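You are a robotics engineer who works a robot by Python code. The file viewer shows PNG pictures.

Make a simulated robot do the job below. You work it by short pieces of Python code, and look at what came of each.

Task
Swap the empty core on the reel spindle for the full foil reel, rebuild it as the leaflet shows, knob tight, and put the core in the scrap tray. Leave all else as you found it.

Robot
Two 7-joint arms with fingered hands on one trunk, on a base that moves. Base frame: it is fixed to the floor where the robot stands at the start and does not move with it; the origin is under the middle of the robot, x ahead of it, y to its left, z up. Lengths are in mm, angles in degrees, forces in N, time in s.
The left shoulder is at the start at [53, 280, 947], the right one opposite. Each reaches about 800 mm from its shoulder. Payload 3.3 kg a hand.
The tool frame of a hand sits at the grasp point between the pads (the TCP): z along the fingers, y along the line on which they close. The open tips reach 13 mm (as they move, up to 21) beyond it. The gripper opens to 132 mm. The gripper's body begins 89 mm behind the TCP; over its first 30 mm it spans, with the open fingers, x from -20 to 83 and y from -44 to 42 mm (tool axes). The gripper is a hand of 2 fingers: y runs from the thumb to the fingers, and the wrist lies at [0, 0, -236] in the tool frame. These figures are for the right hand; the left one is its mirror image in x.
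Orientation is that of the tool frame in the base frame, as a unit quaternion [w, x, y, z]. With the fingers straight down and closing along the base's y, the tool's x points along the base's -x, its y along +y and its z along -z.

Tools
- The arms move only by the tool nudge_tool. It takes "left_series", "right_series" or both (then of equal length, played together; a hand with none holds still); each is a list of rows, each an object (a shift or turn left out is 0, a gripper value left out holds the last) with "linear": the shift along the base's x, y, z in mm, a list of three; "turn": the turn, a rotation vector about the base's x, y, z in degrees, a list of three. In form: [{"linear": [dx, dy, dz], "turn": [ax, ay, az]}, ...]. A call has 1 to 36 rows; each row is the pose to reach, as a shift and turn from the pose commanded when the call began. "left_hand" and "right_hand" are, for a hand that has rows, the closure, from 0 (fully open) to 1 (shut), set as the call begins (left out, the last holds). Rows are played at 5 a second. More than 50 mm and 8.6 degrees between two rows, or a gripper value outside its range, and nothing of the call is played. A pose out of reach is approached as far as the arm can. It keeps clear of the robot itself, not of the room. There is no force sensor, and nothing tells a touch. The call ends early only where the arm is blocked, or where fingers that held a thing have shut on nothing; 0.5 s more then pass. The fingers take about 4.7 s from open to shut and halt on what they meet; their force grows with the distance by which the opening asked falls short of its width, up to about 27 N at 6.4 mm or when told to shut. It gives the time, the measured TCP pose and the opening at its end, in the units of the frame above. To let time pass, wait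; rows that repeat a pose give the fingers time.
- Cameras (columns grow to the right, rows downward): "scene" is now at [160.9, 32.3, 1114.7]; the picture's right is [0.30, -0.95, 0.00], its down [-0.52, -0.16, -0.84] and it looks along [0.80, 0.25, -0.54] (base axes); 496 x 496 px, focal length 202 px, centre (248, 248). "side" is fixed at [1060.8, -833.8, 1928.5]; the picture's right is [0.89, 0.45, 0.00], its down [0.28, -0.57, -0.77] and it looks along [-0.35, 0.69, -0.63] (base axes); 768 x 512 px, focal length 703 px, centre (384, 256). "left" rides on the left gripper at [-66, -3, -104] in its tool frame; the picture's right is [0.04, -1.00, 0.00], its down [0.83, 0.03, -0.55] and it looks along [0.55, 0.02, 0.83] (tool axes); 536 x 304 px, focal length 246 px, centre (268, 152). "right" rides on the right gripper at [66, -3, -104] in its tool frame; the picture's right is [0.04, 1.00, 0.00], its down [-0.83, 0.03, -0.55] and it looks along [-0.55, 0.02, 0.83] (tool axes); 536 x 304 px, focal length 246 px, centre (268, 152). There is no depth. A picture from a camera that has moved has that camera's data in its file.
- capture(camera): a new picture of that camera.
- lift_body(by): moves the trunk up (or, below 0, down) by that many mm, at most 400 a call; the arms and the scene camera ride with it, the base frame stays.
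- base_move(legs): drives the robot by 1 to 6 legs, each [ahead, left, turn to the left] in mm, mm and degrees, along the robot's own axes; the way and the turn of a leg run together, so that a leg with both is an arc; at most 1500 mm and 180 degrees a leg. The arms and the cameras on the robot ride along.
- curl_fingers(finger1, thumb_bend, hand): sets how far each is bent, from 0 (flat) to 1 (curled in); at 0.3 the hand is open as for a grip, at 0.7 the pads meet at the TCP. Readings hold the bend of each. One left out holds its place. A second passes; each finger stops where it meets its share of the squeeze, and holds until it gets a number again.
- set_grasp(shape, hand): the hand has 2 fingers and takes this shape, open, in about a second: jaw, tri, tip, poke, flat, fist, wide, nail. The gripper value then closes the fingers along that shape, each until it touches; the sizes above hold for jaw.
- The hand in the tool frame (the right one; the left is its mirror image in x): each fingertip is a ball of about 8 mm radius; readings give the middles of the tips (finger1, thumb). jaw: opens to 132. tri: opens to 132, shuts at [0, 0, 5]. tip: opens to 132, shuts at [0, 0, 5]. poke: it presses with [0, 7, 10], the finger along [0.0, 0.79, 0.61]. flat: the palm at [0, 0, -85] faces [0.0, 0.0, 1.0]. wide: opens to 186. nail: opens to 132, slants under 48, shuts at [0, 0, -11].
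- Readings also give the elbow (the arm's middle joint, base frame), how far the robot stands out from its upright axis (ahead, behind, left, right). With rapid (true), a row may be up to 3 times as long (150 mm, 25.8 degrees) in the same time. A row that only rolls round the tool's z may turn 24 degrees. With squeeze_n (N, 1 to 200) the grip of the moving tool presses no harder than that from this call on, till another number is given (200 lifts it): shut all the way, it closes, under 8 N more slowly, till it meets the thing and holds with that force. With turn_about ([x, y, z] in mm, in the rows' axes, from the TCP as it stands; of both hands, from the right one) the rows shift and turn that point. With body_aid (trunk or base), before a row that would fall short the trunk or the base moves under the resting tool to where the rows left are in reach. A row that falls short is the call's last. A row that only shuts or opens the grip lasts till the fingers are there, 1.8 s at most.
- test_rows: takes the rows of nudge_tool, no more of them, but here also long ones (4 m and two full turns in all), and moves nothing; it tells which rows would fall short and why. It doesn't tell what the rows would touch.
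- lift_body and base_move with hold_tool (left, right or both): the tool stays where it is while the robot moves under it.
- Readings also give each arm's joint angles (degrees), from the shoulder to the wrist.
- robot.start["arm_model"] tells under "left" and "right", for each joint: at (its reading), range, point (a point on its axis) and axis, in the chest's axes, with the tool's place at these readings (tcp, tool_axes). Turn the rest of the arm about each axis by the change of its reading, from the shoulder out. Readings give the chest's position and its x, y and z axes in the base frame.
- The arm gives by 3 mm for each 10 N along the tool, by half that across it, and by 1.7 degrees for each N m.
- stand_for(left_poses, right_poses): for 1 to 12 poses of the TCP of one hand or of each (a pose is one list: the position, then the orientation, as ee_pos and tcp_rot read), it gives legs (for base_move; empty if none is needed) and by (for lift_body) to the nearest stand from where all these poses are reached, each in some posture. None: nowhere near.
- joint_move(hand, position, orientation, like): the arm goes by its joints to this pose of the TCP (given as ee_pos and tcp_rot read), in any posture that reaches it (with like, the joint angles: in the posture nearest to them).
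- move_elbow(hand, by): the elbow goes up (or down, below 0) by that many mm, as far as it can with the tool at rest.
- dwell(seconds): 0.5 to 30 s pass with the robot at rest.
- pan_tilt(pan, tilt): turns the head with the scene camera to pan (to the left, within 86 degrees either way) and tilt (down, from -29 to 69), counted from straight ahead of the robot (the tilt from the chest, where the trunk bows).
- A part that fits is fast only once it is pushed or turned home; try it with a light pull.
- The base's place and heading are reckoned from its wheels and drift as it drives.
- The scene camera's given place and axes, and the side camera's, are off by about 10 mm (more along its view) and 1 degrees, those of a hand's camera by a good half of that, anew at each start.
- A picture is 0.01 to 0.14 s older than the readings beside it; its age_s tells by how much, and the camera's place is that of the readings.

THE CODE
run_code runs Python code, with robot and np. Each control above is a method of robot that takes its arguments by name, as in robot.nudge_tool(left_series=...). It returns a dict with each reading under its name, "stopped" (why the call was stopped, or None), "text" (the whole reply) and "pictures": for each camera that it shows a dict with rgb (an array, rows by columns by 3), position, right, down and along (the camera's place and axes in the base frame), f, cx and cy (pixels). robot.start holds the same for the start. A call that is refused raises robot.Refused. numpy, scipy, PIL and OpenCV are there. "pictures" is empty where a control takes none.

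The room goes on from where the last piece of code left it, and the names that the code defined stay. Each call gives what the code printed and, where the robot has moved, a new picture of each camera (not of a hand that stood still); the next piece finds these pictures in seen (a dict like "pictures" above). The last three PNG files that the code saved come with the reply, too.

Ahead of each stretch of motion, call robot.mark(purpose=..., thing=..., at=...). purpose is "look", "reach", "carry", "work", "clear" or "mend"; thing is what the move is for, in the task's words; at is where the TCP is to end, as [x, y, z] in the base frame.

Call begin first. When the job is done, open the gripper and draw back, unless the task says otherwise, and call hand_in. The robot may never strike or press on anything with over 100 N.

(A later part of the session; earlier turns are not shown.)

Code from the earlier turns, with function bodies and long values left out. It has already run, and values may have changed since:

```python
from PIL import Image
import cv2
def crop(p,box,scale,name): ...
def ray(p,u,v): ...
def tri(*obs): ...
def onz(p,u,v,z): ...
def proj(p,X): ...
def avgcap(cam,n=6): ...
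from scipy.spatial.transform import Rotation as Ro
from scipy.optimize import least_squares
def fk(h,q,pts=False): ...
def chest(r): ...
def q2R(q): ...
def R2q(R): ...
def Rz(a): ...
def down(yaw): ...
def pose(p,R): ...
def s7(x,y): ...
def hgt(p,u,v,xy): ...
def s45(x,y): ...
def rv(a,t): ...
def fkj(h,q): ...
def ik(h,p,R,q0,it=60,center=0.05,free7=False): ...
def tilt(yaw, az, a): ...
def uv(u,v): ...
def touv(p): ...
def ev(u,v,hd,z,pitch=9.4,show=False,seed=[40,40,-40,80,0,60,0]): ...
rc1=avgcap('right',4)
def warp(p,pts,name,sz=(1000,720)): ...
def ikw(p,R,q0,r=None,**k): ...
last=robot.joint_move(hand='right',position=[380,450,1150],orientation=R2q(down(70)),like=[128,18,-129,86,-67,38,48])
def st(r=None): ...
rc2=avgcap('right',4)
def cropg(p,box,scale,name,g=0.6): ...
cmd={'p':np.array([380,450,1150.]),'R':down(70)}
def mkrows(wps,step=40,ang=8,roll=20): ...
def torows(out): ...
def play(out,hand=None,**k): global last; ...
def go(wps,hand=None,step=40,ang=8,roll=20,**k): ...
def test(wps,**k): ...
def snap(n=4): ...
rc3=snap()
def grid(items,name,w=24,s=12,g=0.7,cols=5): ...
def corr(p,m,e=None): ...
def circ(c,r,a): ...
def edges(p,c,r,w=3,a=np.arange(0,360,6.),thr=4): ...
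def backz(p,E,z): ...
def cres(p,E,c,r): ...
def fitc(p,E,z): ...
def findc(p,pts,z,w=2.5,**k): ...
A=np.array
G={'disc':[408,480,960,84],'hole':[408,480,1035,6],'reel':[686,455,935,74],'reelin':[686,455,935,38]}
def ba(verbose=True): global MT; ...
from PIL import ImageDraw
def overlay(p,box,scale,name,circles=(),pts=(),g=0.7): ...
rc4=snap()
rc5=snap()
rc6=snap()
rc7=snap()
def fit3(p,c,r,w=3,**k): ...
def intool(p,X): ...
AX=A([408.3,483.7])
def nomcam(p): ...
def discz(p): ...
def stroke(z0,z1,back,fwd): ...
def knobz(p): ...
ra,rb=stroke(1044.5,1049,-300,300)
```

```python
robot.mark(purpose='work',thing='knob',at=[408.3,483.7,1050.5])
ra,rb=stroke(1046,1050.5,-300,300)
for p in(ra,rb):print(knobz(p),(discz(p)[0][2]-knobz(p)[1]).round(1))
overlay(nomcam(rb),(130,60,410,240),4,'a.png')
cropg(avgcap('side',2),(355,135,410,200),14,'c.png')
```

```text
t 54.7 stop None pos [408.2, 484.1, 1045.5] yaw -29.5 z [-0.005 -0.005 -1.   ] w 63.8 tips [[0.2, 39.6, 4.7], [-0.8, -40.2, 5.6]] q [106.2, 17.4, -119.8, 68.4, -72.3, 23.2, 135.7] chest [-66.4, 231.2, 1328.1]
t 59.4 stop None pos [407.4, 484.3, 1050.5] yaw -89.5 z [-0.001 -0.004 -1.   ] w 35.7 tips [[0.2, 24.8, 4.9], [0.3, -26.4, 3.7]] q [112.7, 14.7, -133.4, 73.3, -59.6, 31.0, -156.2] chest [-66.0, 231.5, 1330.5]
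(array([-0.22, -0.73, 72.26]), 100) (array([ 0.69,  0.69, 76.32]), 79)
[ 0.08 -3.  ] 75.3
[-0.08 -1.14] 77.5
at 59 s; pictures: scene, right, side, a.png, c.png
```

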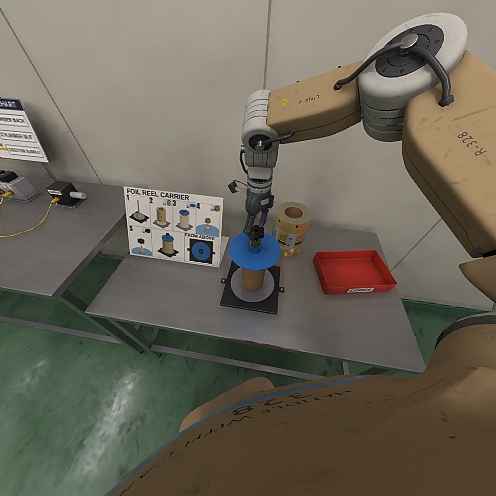

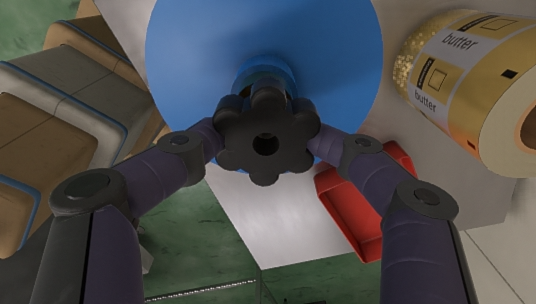

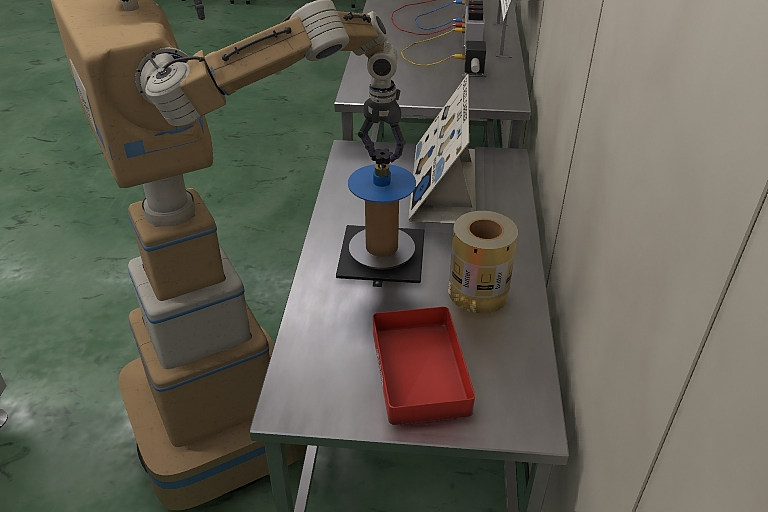

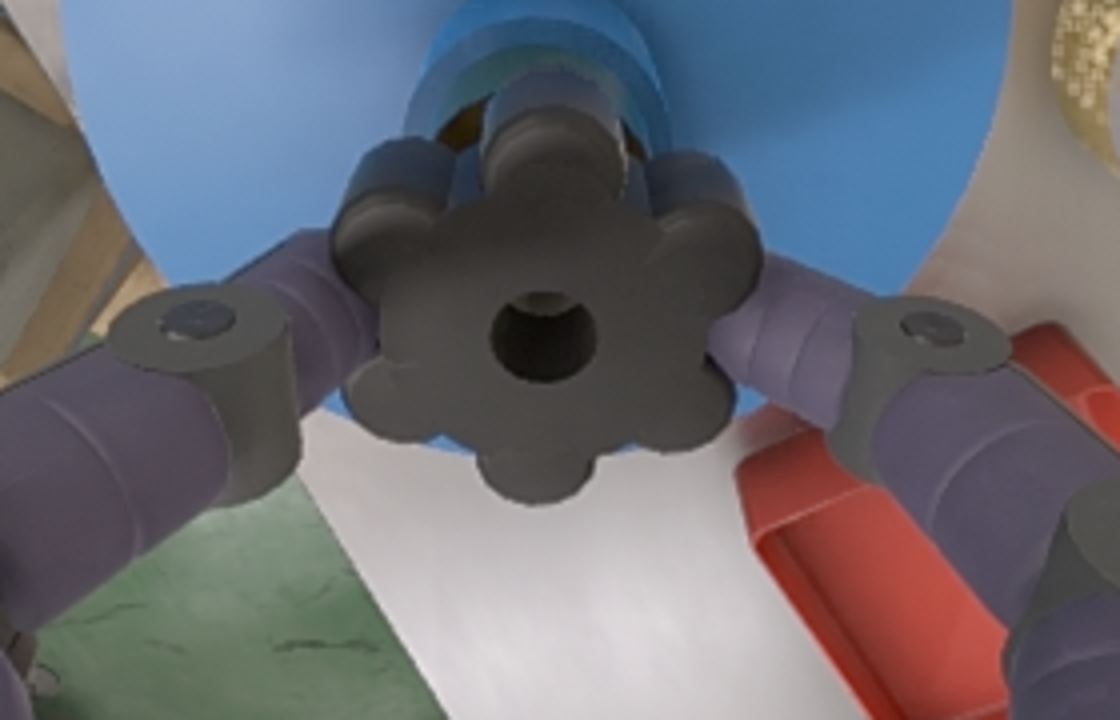

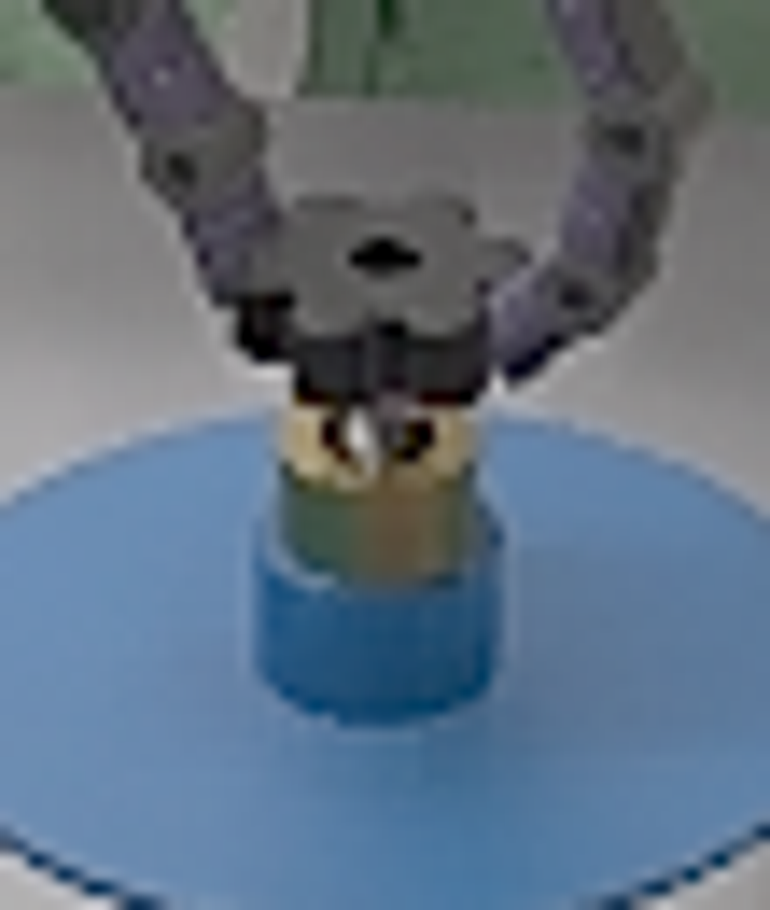

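```python
rk_free=rb
L=[rc1,rc2,rc3,rc4,rc5,rc6,rc7,ra,rb]
cp=[intool(p,p['position']) for p in L];print(A(cp))
Bs=[q2R(p['r']['right_tcp_rot']).T@np.stack([p['right'],p['down'],p['along']],1) for p in L]
CT=np.mean(cp,0);CB=Ro.from_matrix(Bs).mean().as_matrix();print(CT,CB,[Ro.from_matrix(b@CB.T).as_rotvec(degrees=True).round(2) for b in Bs])
def camat(p,t,R,m=None):
    q=dict(p);q['position']=A(t)+R@CT;q['right'],q['down'],q['along']=(R@CB).T;return corr(q,MT if m is None else m)
def nomcam(p,m=None): return camat(p,*p['cmd'],m)
for p in L[3:]:print(p['cmd'][0],discz(p),knobz(p),(discz(p)[0][2]-knobz(p)[1]).round(1))
KN=uv(135,400);SP=uv(135,305);DI=uv(140,160);print(KN,SP,DI)
test([([*AX,1080],None),([400,380,1080],down(230)),([*KN,1000],down(200)),([*KN,765],None)])
robot.mark(purpose='carry',thing='knob',at=[float(KN[0]),float(KN[1]),762])
go([([*AX,1058],None,4),([*AX,1078],None,10)])
```

```text
[[  68.2    -4.04 -104.22]
 [  66.5    -4.85 -103.59]
 [  64.81   -2.08 -103.68]
 [  64.6    -3.83 -103.48]
 [  65.77   -2.54 -102.47]
 [  68.15   -3.02 -105.73]
 [  65.39   -1.8  -102.77]
 [  65.86   -2.16 -104.63]
 [  65.17   -2.4  -106.17]]
[  66.05         -2.96888889 -104.08222222] [[ 3.98223733e-02 -8.31828145e-01 -5.53602850e-01]
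 [ 9.99206696e-01  3.29310888e-02  2.23947105e-02]
 [-3.97805910e-04 -5.54055485e-01  8.32479646e-01]] [array([ 0.1 , -0.06, -0.06]), array([-0.1 , -0.13, -0.04]), array([-0.01, -0.01, -0.08]), array([ 0.  ,  0.05, -0.05]), array([ 0.08, -0.  ,  0.01]), array([0.02, 0.12, 0.08]), array([0.01, 0.04, 0.05]), array([-0.03, -0.08,  0.01]), array([-0.08,  0.07,  0.06])]
[ 408.   483.8 1042.5] (array([ 0.47, -0.42, 68.97]), 108) [-0.13 -0.16] 69.1
[ 408.   483.8 1042.5] (array([-0.36, -0.2 , 68.5 ]), 99) [-0.16 -1.81] 70.3
[ 408.   483.8 1043.5] (array([ 0.25, -0.36, 69.28]), 97) [ 0.33 -2.41] 71.7
[ 408.   483.8 1045. ] (array([ 4.300e-01, -4.000e-02,  7.006e+01]), 98) [-0.76 -2.14] 72.2
[ 408.3  483.7 1046. ] (array([ 0.64, -0.18, 72.92]), 100) [-0.75 -1.89] 74.8
[ 408.3  483.7 1050.5] (array([ 1.53,  0.08, 78.35]), 78) [-0.3  -4.01] 82.4
[396.63793462 258.62621143] [431.53267243 170.26696022] [489.44354862  37.23940511]
every row is in reach
right fingertips at the last pose, as now bent (base frame): [[405.0, 235.0, 760.0], [388.0, 283.0, 761.0]]
t 60.7 stop None pos [408.0, 484.5, 1079.2] yaw -89.8 z [ 0.001 -0.004 -1.   ] w 34.5 tips [[0.3, 24.1, 5.0], [0.1, -24.6, 3.7]] q [116.1, 14.3, -133.3, 73.1, -61.8, 33.9, -157.0] chest [-65.9, 231.4, 1330.4]
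at 61 s; pictures: scene, right, side
```

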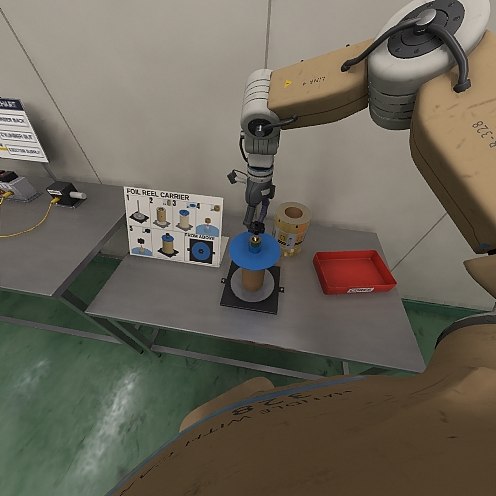

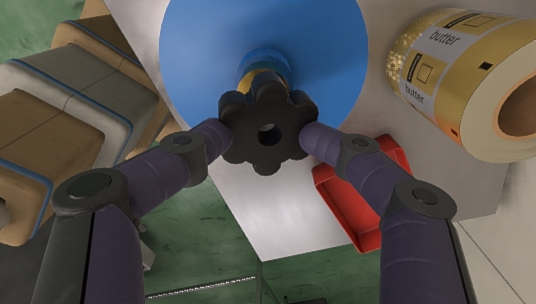

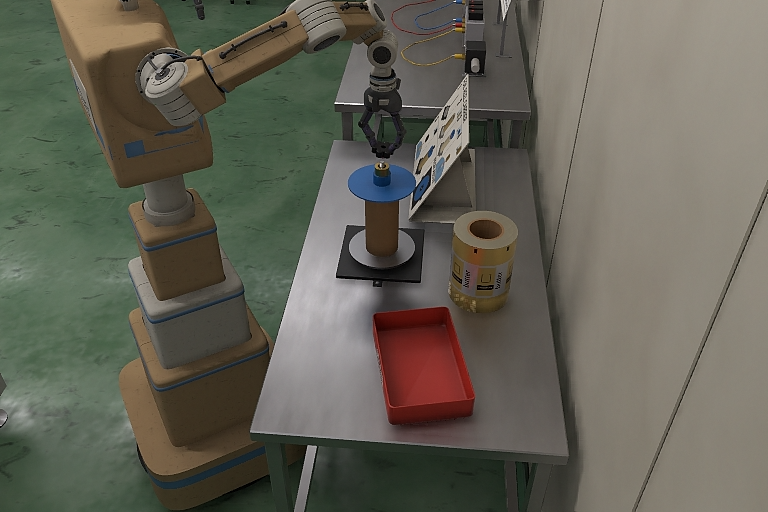

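```python
rc8=snap()
overlay(nomcam(rc8),(130,40,410,220),4,'a.png',g=0.55)
sdk=avgcap('side',3)
cropg(sdk,(355,125,410,190),14,'c.png',0.5)
cropg(avgcap('scene',3),(230,205,285,260),14,'b.png',0.5)
```

```text
at 61 s; pictures: a.png, c.png, b.png
```

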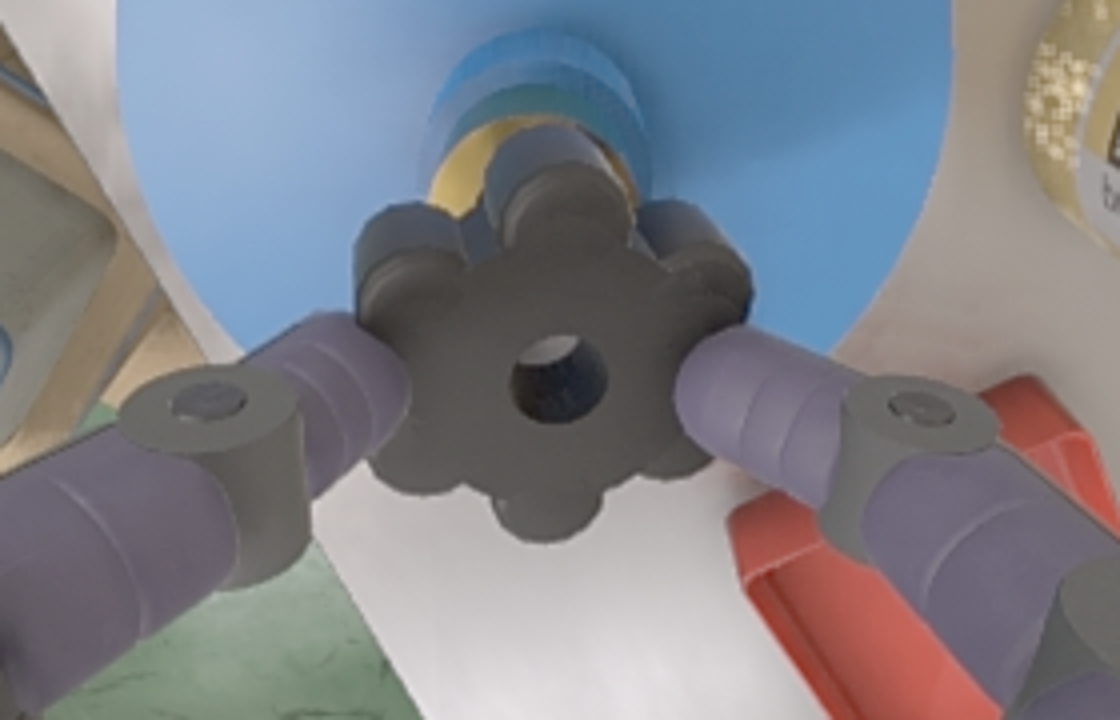

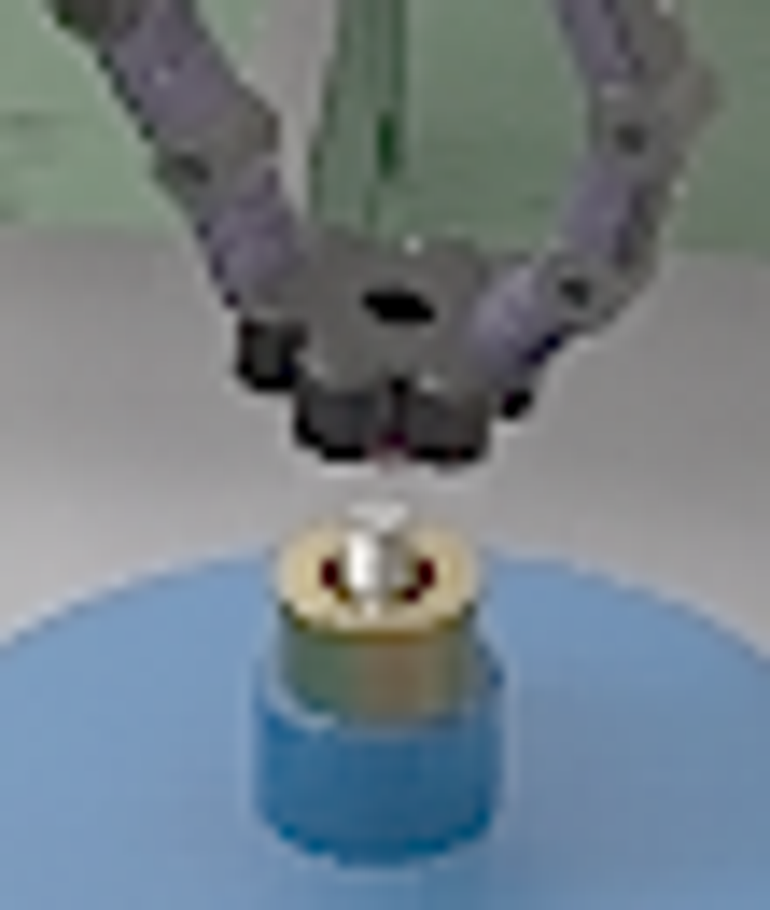

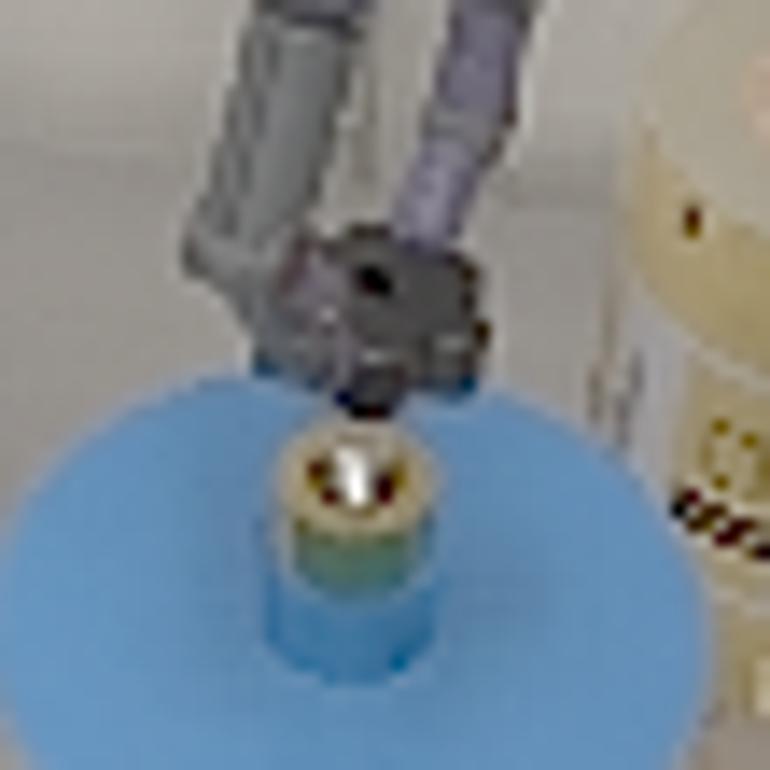

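```python
def toolcam(p): return camat(p,[0,0,0],np.eye(3))
def kpts(x,k,dz,a,Rl=19.4,rl=6.9):
    # knob frame = tool-like (z down), origin top centre; k lobe index (None: hole)
    a=np.radians(a);c=np.zeros(3) if k is None else Rl*A([np.cos(k*np.pi/3),np.sin(k*np.pi/3),0])
    P=c+[0,0,dz]+(6.2 if k is None else rl)*np.stack([np.cos(a),np.sin(a),0*a],-1)
    return x[:3]+Ro.from_rotvec(x[3:6],degrees=True).apply(P)
aa=np.arange(0,360,1.)
def kfit(p,obs,off,free=False,shape=(19.4,6.9,15)):
    q=toolcam(p)
    def f(x):
        Rl,rl,h=x[6:9] if free else shape;r=[]
        for k,b,u,v in obs:
            X=proj(q,kpts(x,k,b*h,aa,Rl,rl));e=A([u,v])/4+off;i=np.argmin(((X-e)**2).sum(1));t=X[(i+1)%360]-X[i-1];d=e-X[i];r.append((d[0]*t[1]-d[1]*t[0])/np.linalg.norm(t))
        if free:r.append(x[0]*1.0)
        return r
    s=least_squares(f,np.r_[np.zeros(6),shape] if free else np.zeros(6),diff_step=None);print(s.x.round(1),np.std(s.fun).round(2));return s.x
def kdraw(p,x,name,shape=(19.4,6.9,15),box=(170,60,370,200),sc_=6):
    q=toolcam(p);im=Image.fromarray((255*(p['rgb']/255.)**.55).astype(np.uint8)).crop(box);im=im.resize((im.width*sc_,im.height*sc_),Image.BICUBIC);d=ImageDraw.Draw(im)
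    for k in[None,0,1,2,3,4,5]:
        for dz,col in((0,(0,255,0)),(shape[2],(255,0,0))):
            for u,v in(proj(q,kpts(x,k,dz,aa[::12],*shape[:2]))-box[:2])*sc_:d.ellipse((u-1,v-1,u+1,v+1),fill=col)
    im.save(name)
o4=[(None,0,493,317),(None,0,599,317),(None,0,546,364),(3,0,540,488),(3,0,482,440),(3,0,600,442),(4,0,410,426),(4,0,348,372),(2,0,672,433),(2,0,737,378),(5,0,333,230),(5,0,395,178),(1,0,760,238),(1,0,700,183),(0,0,552,94),(0,1,552,50),(5,1,408,125),(1,1,688,131)]
x4=kfit(rc4,o4,[130,60],True);KS=x4[6:9]
o8=[(None,0,511,379),(None,0,608,379),(None,0,559,423),(None,0,559,335),(3,0,548,542),(3,0,495,505),(3,0,603,500),(4,0,420,494),(4,0,370,462),(2,0,668,480),(2,0,712,458),(5,0,358,305),(5,0,420,250),(1,0,752,295),(1,0,695,240),(0,0,570,165),(0,0,636,215),(0,0,502,222),(0,1,548,125),(0,1,485,180),(5,1,410,202),(5,1,353,255),(1,1,672,200)]
x8=kfit(rc8,o8,[130,40],shape=KS)
kdraw(rc4,x4,'a.png',KS);kdraw(rc8,x8,'b.png',KS)
print(last['text'])
```

```text
[ 0.3 -0.2  0.6  0.1  0.1 -1.4 19.1  7.6 16.4] 0.32
[-0.9  1.6  7.7 11.2 -0.7  0.3] 0.51
time_s: 60.7
left_ee_pos: [-127.1, 502.7, 1318.7]
left_tcp_rot: [0.007, -0.467, 0.884, -0.001]
left_width: 131.7
left_shape: jaw
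left_bend: [0.3, 0.3]
left_fingertips: [[0.1, 74.2, 4.8], [0.3, -75.0, 5.2]]
left_joint angles: [-17.0, 146.3, 83.7, 127.7, -74.1, 67.7, -78.6]
left_elbow: [-357.0, 546.4, 1572.7]
right_ee_pos: [408.0, 484.5, 1079.2]
right_tcp_rot: [0.002, 0.706, 0.708, -0.001]
right_width: 34.5
right_shape: jaw
right_bend: [0.6, 0.6]
right_fingertips: [[0.3, 24.1, 5.0], [0.1, -24.6, 3.7]]
right_joint angles: [116.1, 14.3, -133.3, 73.1, -61.8, 33.9, -157.0]
right_elbow: [367.9, 277.1, 1443.0]
right joints allow a turn about the tool's z of: [340.0, -20.0]
trunk travel left (down, up): [-610.0, 150.0]
robot x, y, heading: [-68.5, 227.3, 55.5]
stands out: [562.0, 294.0, 479.0, 408.0]
chest position: [-65.9, 231.4, 1330.4]
chest axes: [[0.5659, 0.8244, -0.0072], [-0.8245, 0.5659, -0.0002], [0.004, 0.0061, 1.0]]
head pan, tilt: [-25.0, 48.1]
at 61 s; pictures: a.png, b.png
```

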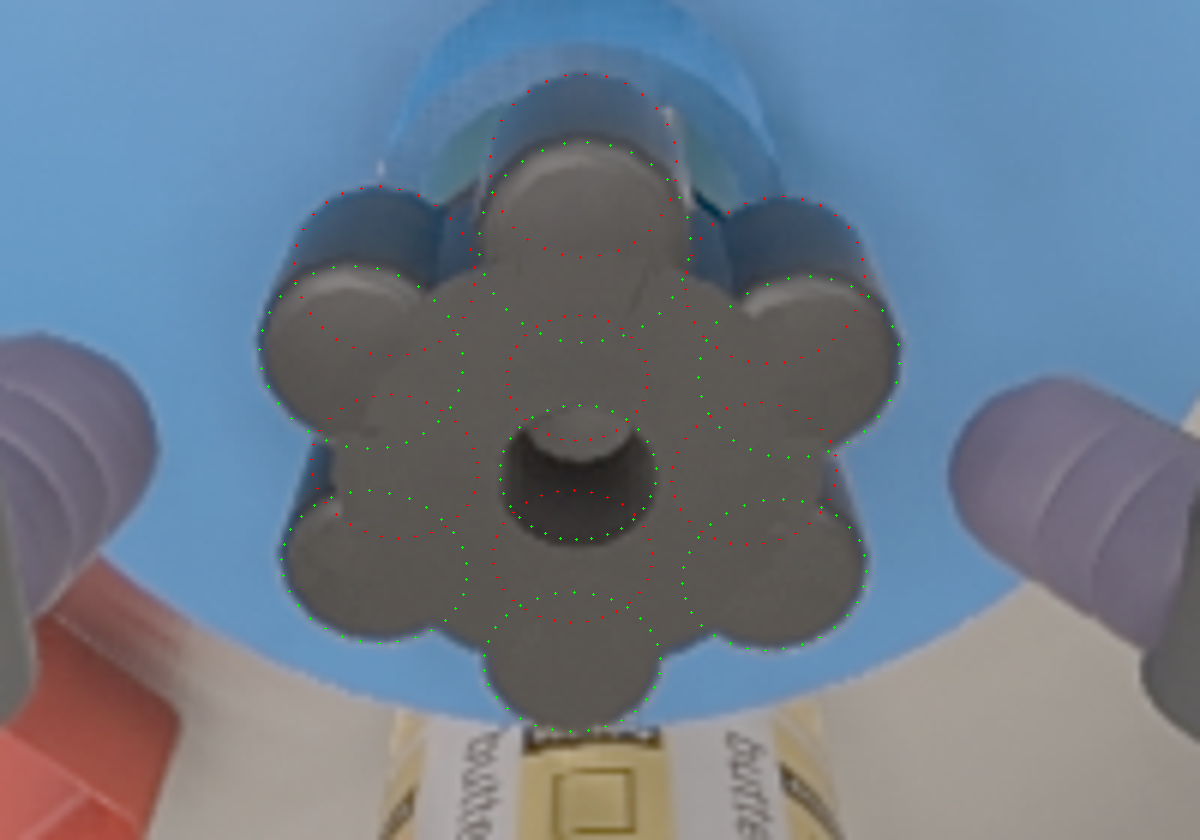

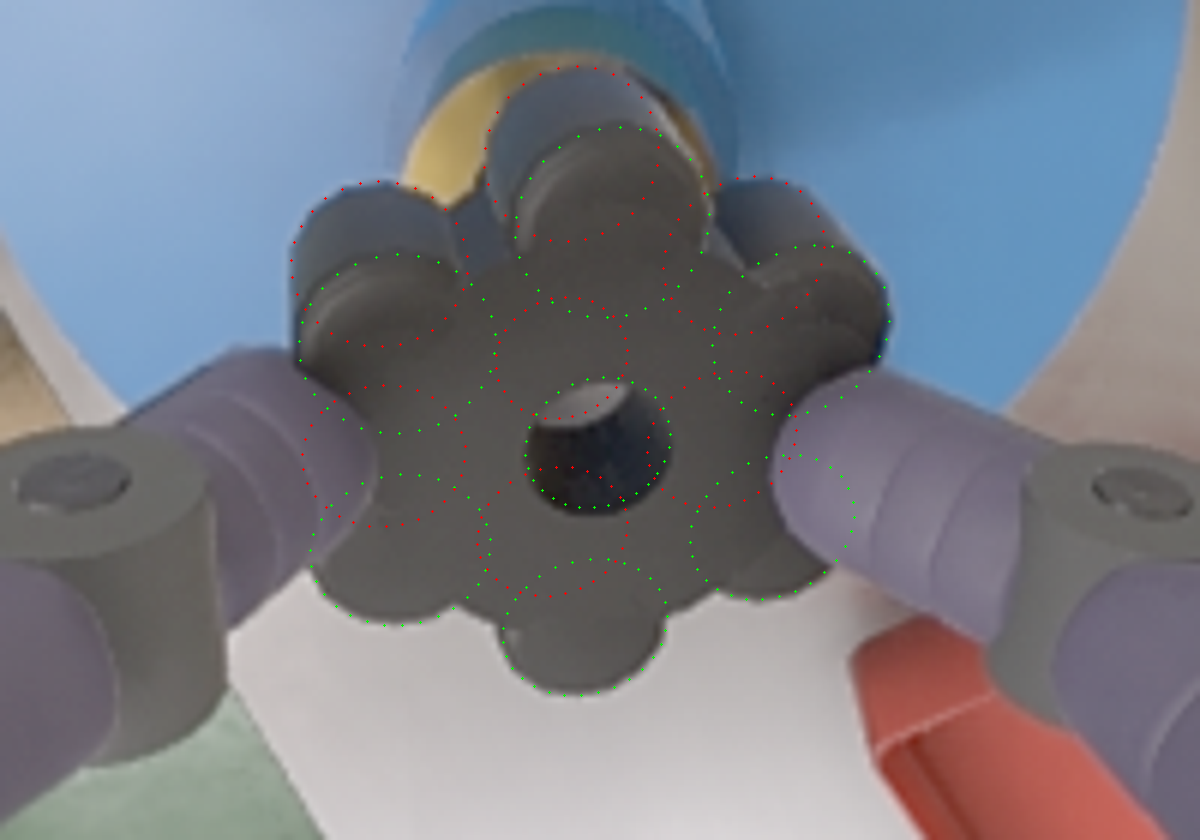

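```python
cN=robot.capture(camera='right');print(cN['text'][:200],cN['pictures']['right']['age_s'],last['pictures'].keys(),[p['age_s'] for p in last['pictures'].values()])
def shift(a,b,box=(235,85,300,180)):
    g=lambda p:cv2.GaussianBlur(cv2.cvtColor(p['rgb'].astype(np.uint8),cv2.COLOR_RGB2GRAY).astype(np.float32),(0,0),1)[box[1]:box[3],box[0]:box[2]]
    W=np.eye(2,3,dtype=np.float32);cc_,W=cv2.findTransformECC(g(a),g(b),W,cv2.MOTION_TRANSLATION);return W[:,2].round(2),round(cc_,3)
if 'right' in last['pictures']:
    print(shift(last['pictures']['right'],rc8));kdraw(last['pictures']['right'],x8,'a.png',KS)
print(shift(cN['pictures']['right'],rc8))
```

```text
taken 0.031 dict_keys([]) []
(array([0., 0.], dtype=float32), 1.0)
at 61 s; pictures: none, as the robot has not moved
```

```python
print(seen.keys(),cN.keys())
if 'right' in seen: print(shift(seen['right'],rc8))
print(robot.test_rows(right_series=[{'linear':[0,0,0]}]))
```

```text
dict_keys(['scene', 'right', 'left', 'side']) dict_keys(['stopped', 'text', 'taken', 'pictures'])
(array([0., 0.], dtype=float32), 1.0)
{'stopped': None, 'text': 'every row is in reach\nright fingertips at the last pose, as now bent (base frame): [[432.0, 484.0, 1073.0], [384.0, 483.0, 1074.0]]', 'every row is in reach': '', 'right fingertips at the last pose, as now bent (base frame)': [[432.0, 484.0, 1073.0], [384.0, 483.0, 1074.0]], 'pictures': {}}
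at 61 s; pictures: scene, side
```

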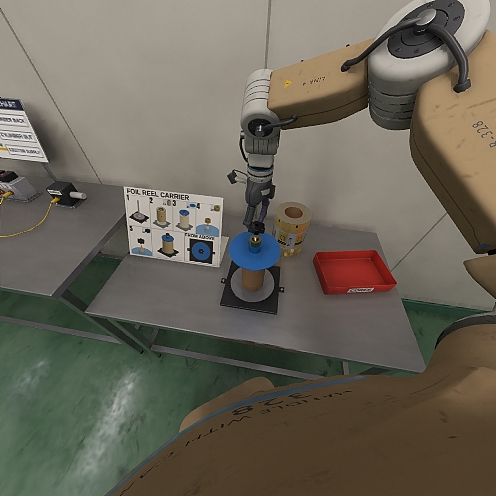

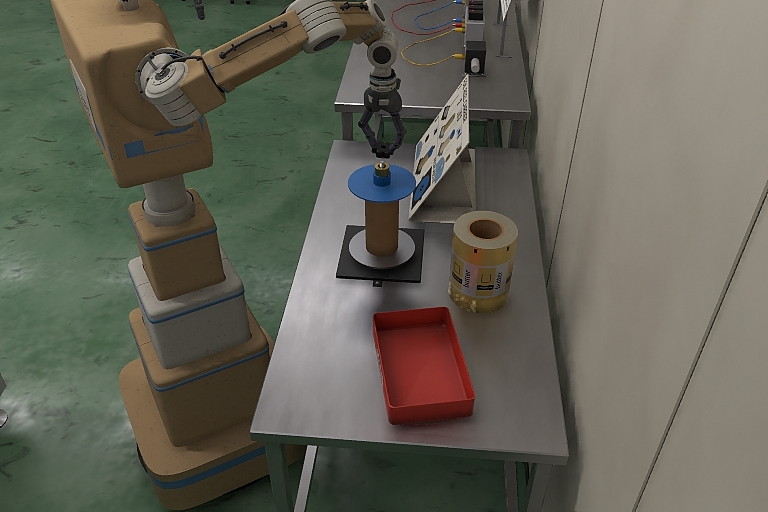

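```python
def cap(c): return robot.capture(camera=c)['pictures'][c]
def snap(n=1):
    p=dict(cap('right'));p['r']=last;p['cmd']=(cmd['p'].copy(),cmd['R'].copy());return p
from scipy.interpolate import make_interp_spline
def smooth(pts,R1=None,step=35,ang=7.5,rad=50,rs=(0,1),yaw=None,ease=True):
    """flowing path through corner points, rounded corners, eased speed; turn spread over share rs of the way"""
    P=[cmd['p']]+[A(p,float) for p in pts];D=[P[0]]
    for i in range(1,len(P)-1):
        a,b=P[i-1]-P[i],P[i+1]-P[i];rr=rad[i-1] if hasattr(rad,'__len__') else rad
        a=a*min(0.5,rr/np.linalg.norm(a));b=b*min(0.5,rr/np.linalg.norm(b))
        D+=[P[i]+a*(1-t)**2+b*t*t for t in np.linspace(0,1,12)]
    D.append(P[-1]);D=A(D);sl=np.r_[0,np.cumsum(np.linalg.norm(np.diff(D,axis=0),axis=1)+1e-9)]
    R0=cmd['R'];y=yaw or 0
    v=np.zeros(3) if R1 is None else Ro.from_matrix(R1@(Rz(y)@R0).T).as_rotvec()
    for n in range(2,200):
        w=np.ones(n)
        if ease and n>4:w[[0,-1]]=0.35;w[[1,-2]]=0.7
        t=np.cumsum(w)/w.sum();f=np.clip((t-rs[0])/(rs[1]-rs[0]),0,1)
        out=[(A([np.interp(ti*sl[-1],sl,D[:,k]) for k in range(3)]),Ro.from_rotvec(v*fi).as_matrix()@Rz(y*fi)@R0) for ti,fi in zip(t,f)]
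        o=[(cmd['p'],R0)]+out
        if all(np.linalg.norm(a[0]-b[0])<=step and np.degrees(Ro.from_matrix(a[1]@b[1].T).magnitude())<=ang for a,b in zip(o,o[1:])):return out
def trows(out): print(len(out),robot.test_rows(right_series=torows(out))['text'])
Rk=down(200)@Ro.from_rotvec([-11,0.7,0],degrees=True).as_matrix()
o=smooth([[398,290,1060],[*KN,790]],Rk,step=32,rad=110,rs=(0,0.85));trows(o)
print(A([p for p,R in o]).round())
```

```text
16 every row is in reach
right fingertips at the last pose, as now bent (base frame): [[405.0, 236.0, 790.0], [389.0, 280.0, 781.0]]
[[ 408.  473. 1077.]
 [ 407.  451. 1075.]
 [ 405.  421. 1072.]
 [ 403.  390. 1069.]
 [ 402.  359. 1064.]
 [ 400.  331. 1051.]
 [ 399.  308. 1031.]
 [ 398.  292. 1005.]
 [ 398.  282.  976.]
 [ 397.  277.  945.]
 [ 397.  273.  915.]
 [ 397.  270.  884.]
 [ 397.  266.  853.]
 [ 397.  262.  822.]
 [ 397.  260.  801.]
 [ 397.  259.  790.]]
at 61 s; pictures: scene, side
```

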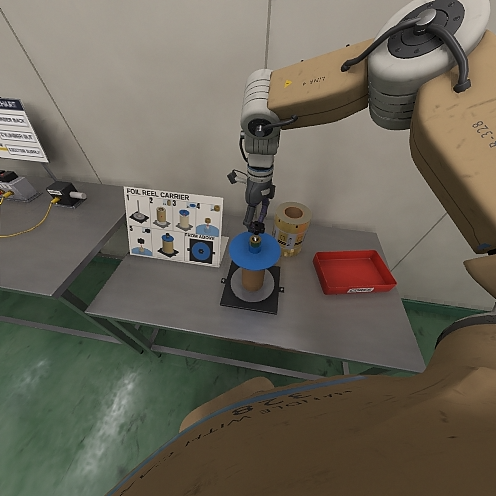

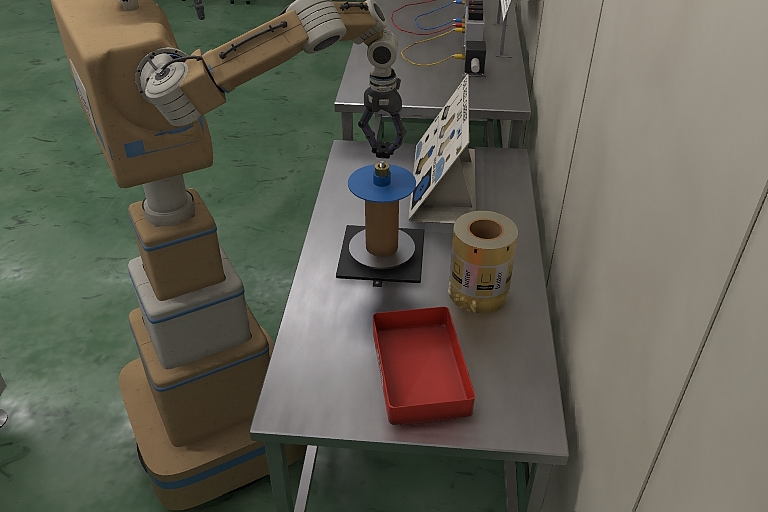

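```python
robot.mark(purpose='carry',thing='knob',at=[float(KN[0]),float(KN[1]),773])
play(o)
rc9=snap();kdraw(rc9,x8,'a.png',KS)
cropg(cap('side'),(300,255,380,335),11,'c.png',0.6)
```

```text
t 64.5 stop None pos [396.4, 257.7, 790.0] yaw -160.0 z [ 0.074 -0.181 -0.981] w 34.0 tips [[0.0, 25.1, 4.7], [0.1, -24.6, 3.7]] q [71.2, 37.3, -123.0, 88.5, -56.4, -15.1, -91.6] chest [-65.7, 228.6, 1328.5]
at 65 s; pictures: scene, right, side, a.png, c.png
```

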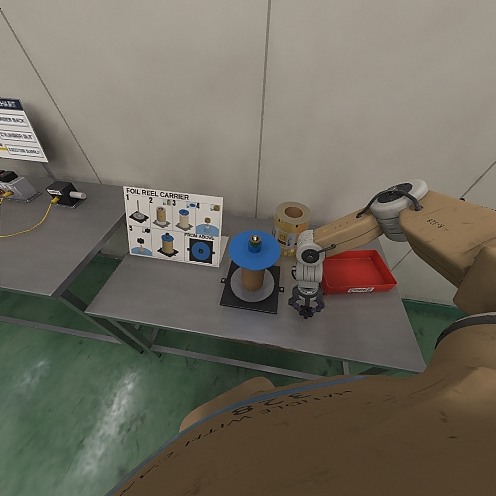

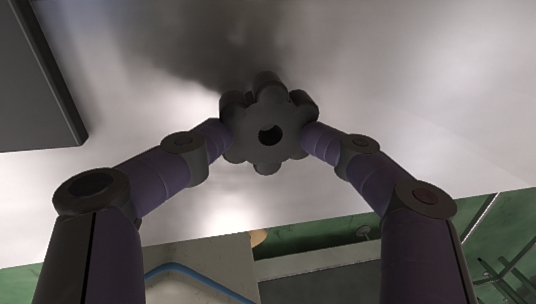

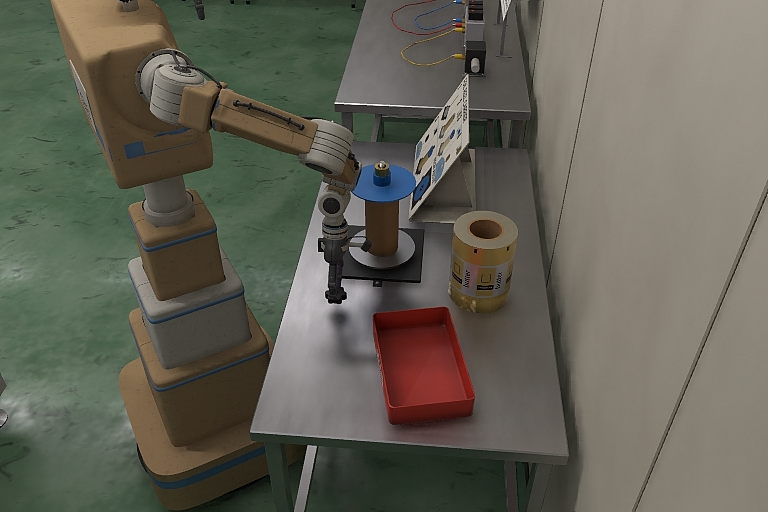

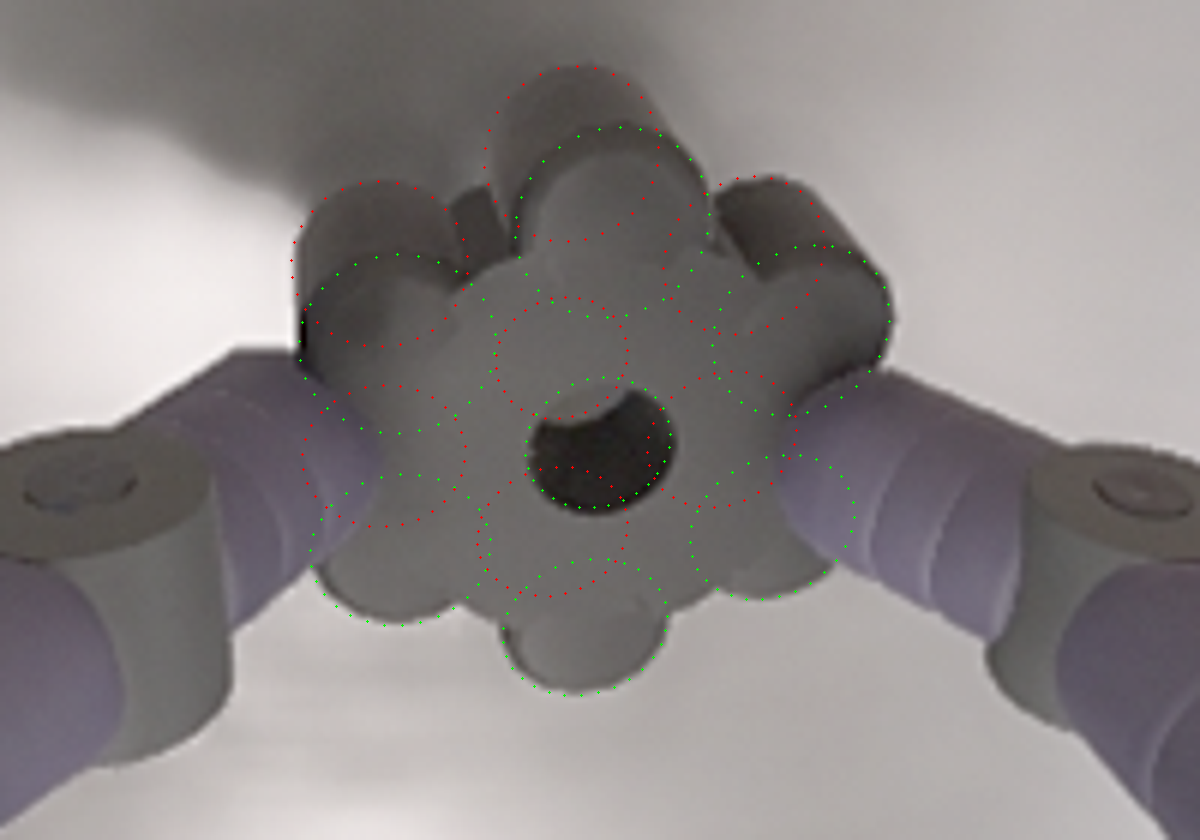

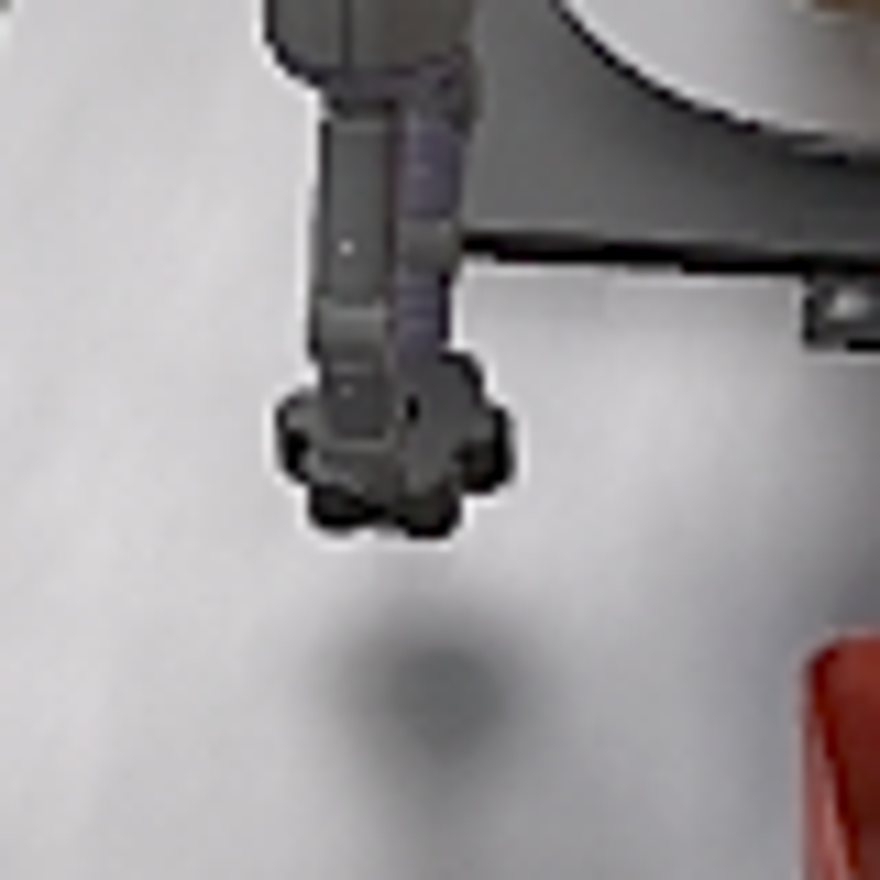

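```python
print(tri((nomcam(rc9),80.5,146),(corr(rc1,MT),146.7,13.6)),tri((nomcam(rc9),89,137),(corr(rc1,MT),147.2,12.1)))
print(tri((nomcam(rc6),80.5,72.5),(nomcam(rc3),404.7,116.3),(corr(rc2,MT),221.5,167)))
go([([*KN,778],None,6),([*KN,771.5],None,3.5)])
rc10=snap();kdraw(rc10,x8,'a.png',KS)
grid([(rc9,80.5,146),(rc9,89,137),(rc1,146.7,13.6),(rc6,80.5,72.5)],'b.png')
```

```text
(array([346.8, 343.9, 755.2]), [0.1, 0.1]) (array([347.4, 342.2, 746.1]), [0.9, 0.9])
(array([590.5, 731.6, 734.7]), [1.6, 0.2, 1.7])
t 66.4 stop None pos [396.6, 257.2, 770.4] yaw -160.1 z [ 0.08  -0.178 -0.981] w 33.5 tips [[-0.2, 24.8, 5.0], [0.0, -25.3, 5.4]] q [68.5, 35.6, -123.4, 84.3, -53.8, -15.2, -93.2] chest [-65.6, 228.6, 1328.5]
at 66 s; pictures: scene, right, side, a.png, b.png
```

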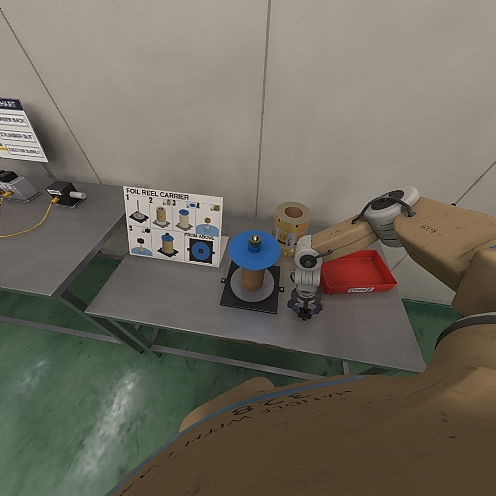

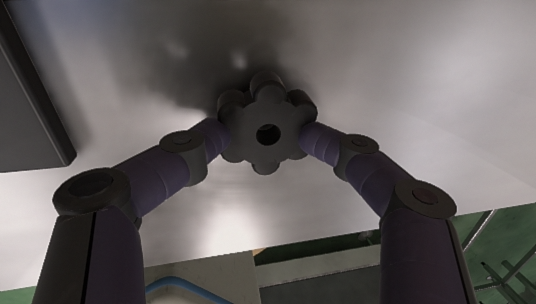

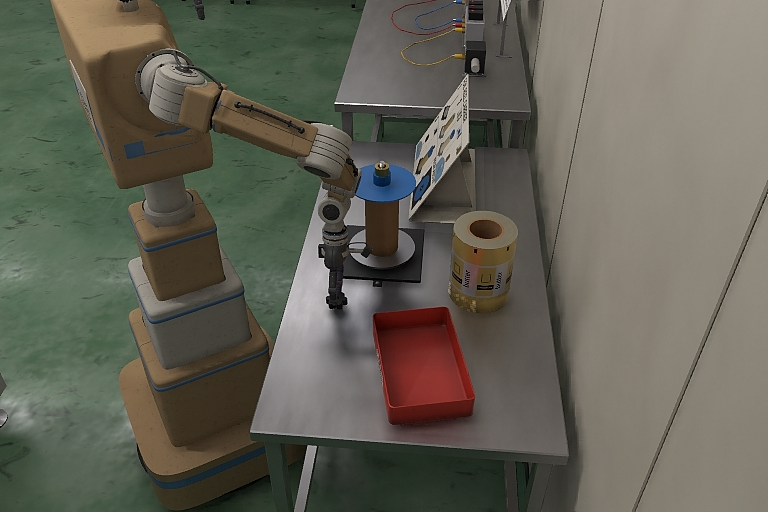

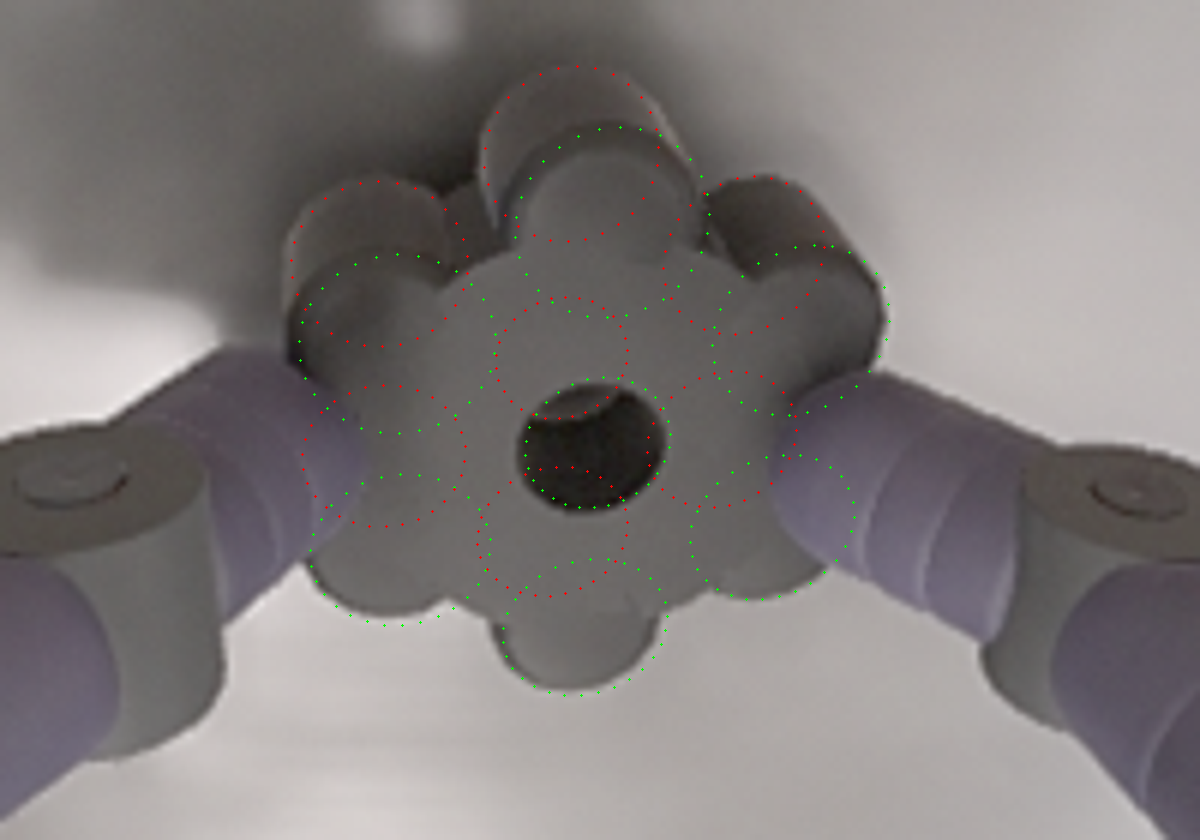

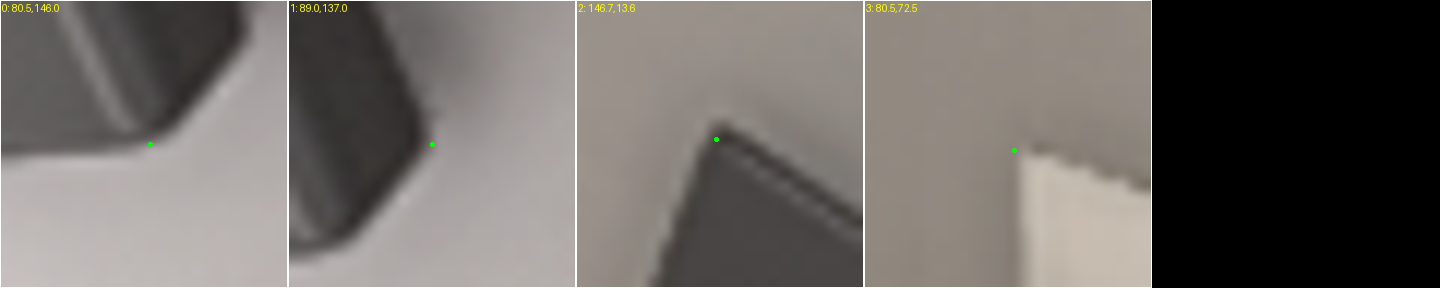

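```python
go([([*KN,769],None,3.5)])
rc11=snap();kdraw(rc11,x8,'a.png',KS)
print(shift(rc10,rc11,(30,130,85,175)),shift(rc10,rc11))
```

```text
t 67.1 stop None pos [395.8, 259.7, 770.5] yaw -160.1 z [ 0.08  -0.176 -0.981] w 33.5 tips [[-0.2, 24.8, 5.0], [0.1, -23.9, 3.3]] q [68.4, 35.5, -123.4, 84.0, -53.6, -15.1, -93.4] chest [-66.0, 228.5, 1328.5]
(array([-0.21,  1.  ], dtype=float32), 0.996) (array([0.48, 0.24], dtype=float32), 0.989)
at 67 s; pictures: scene, side, a.png
```

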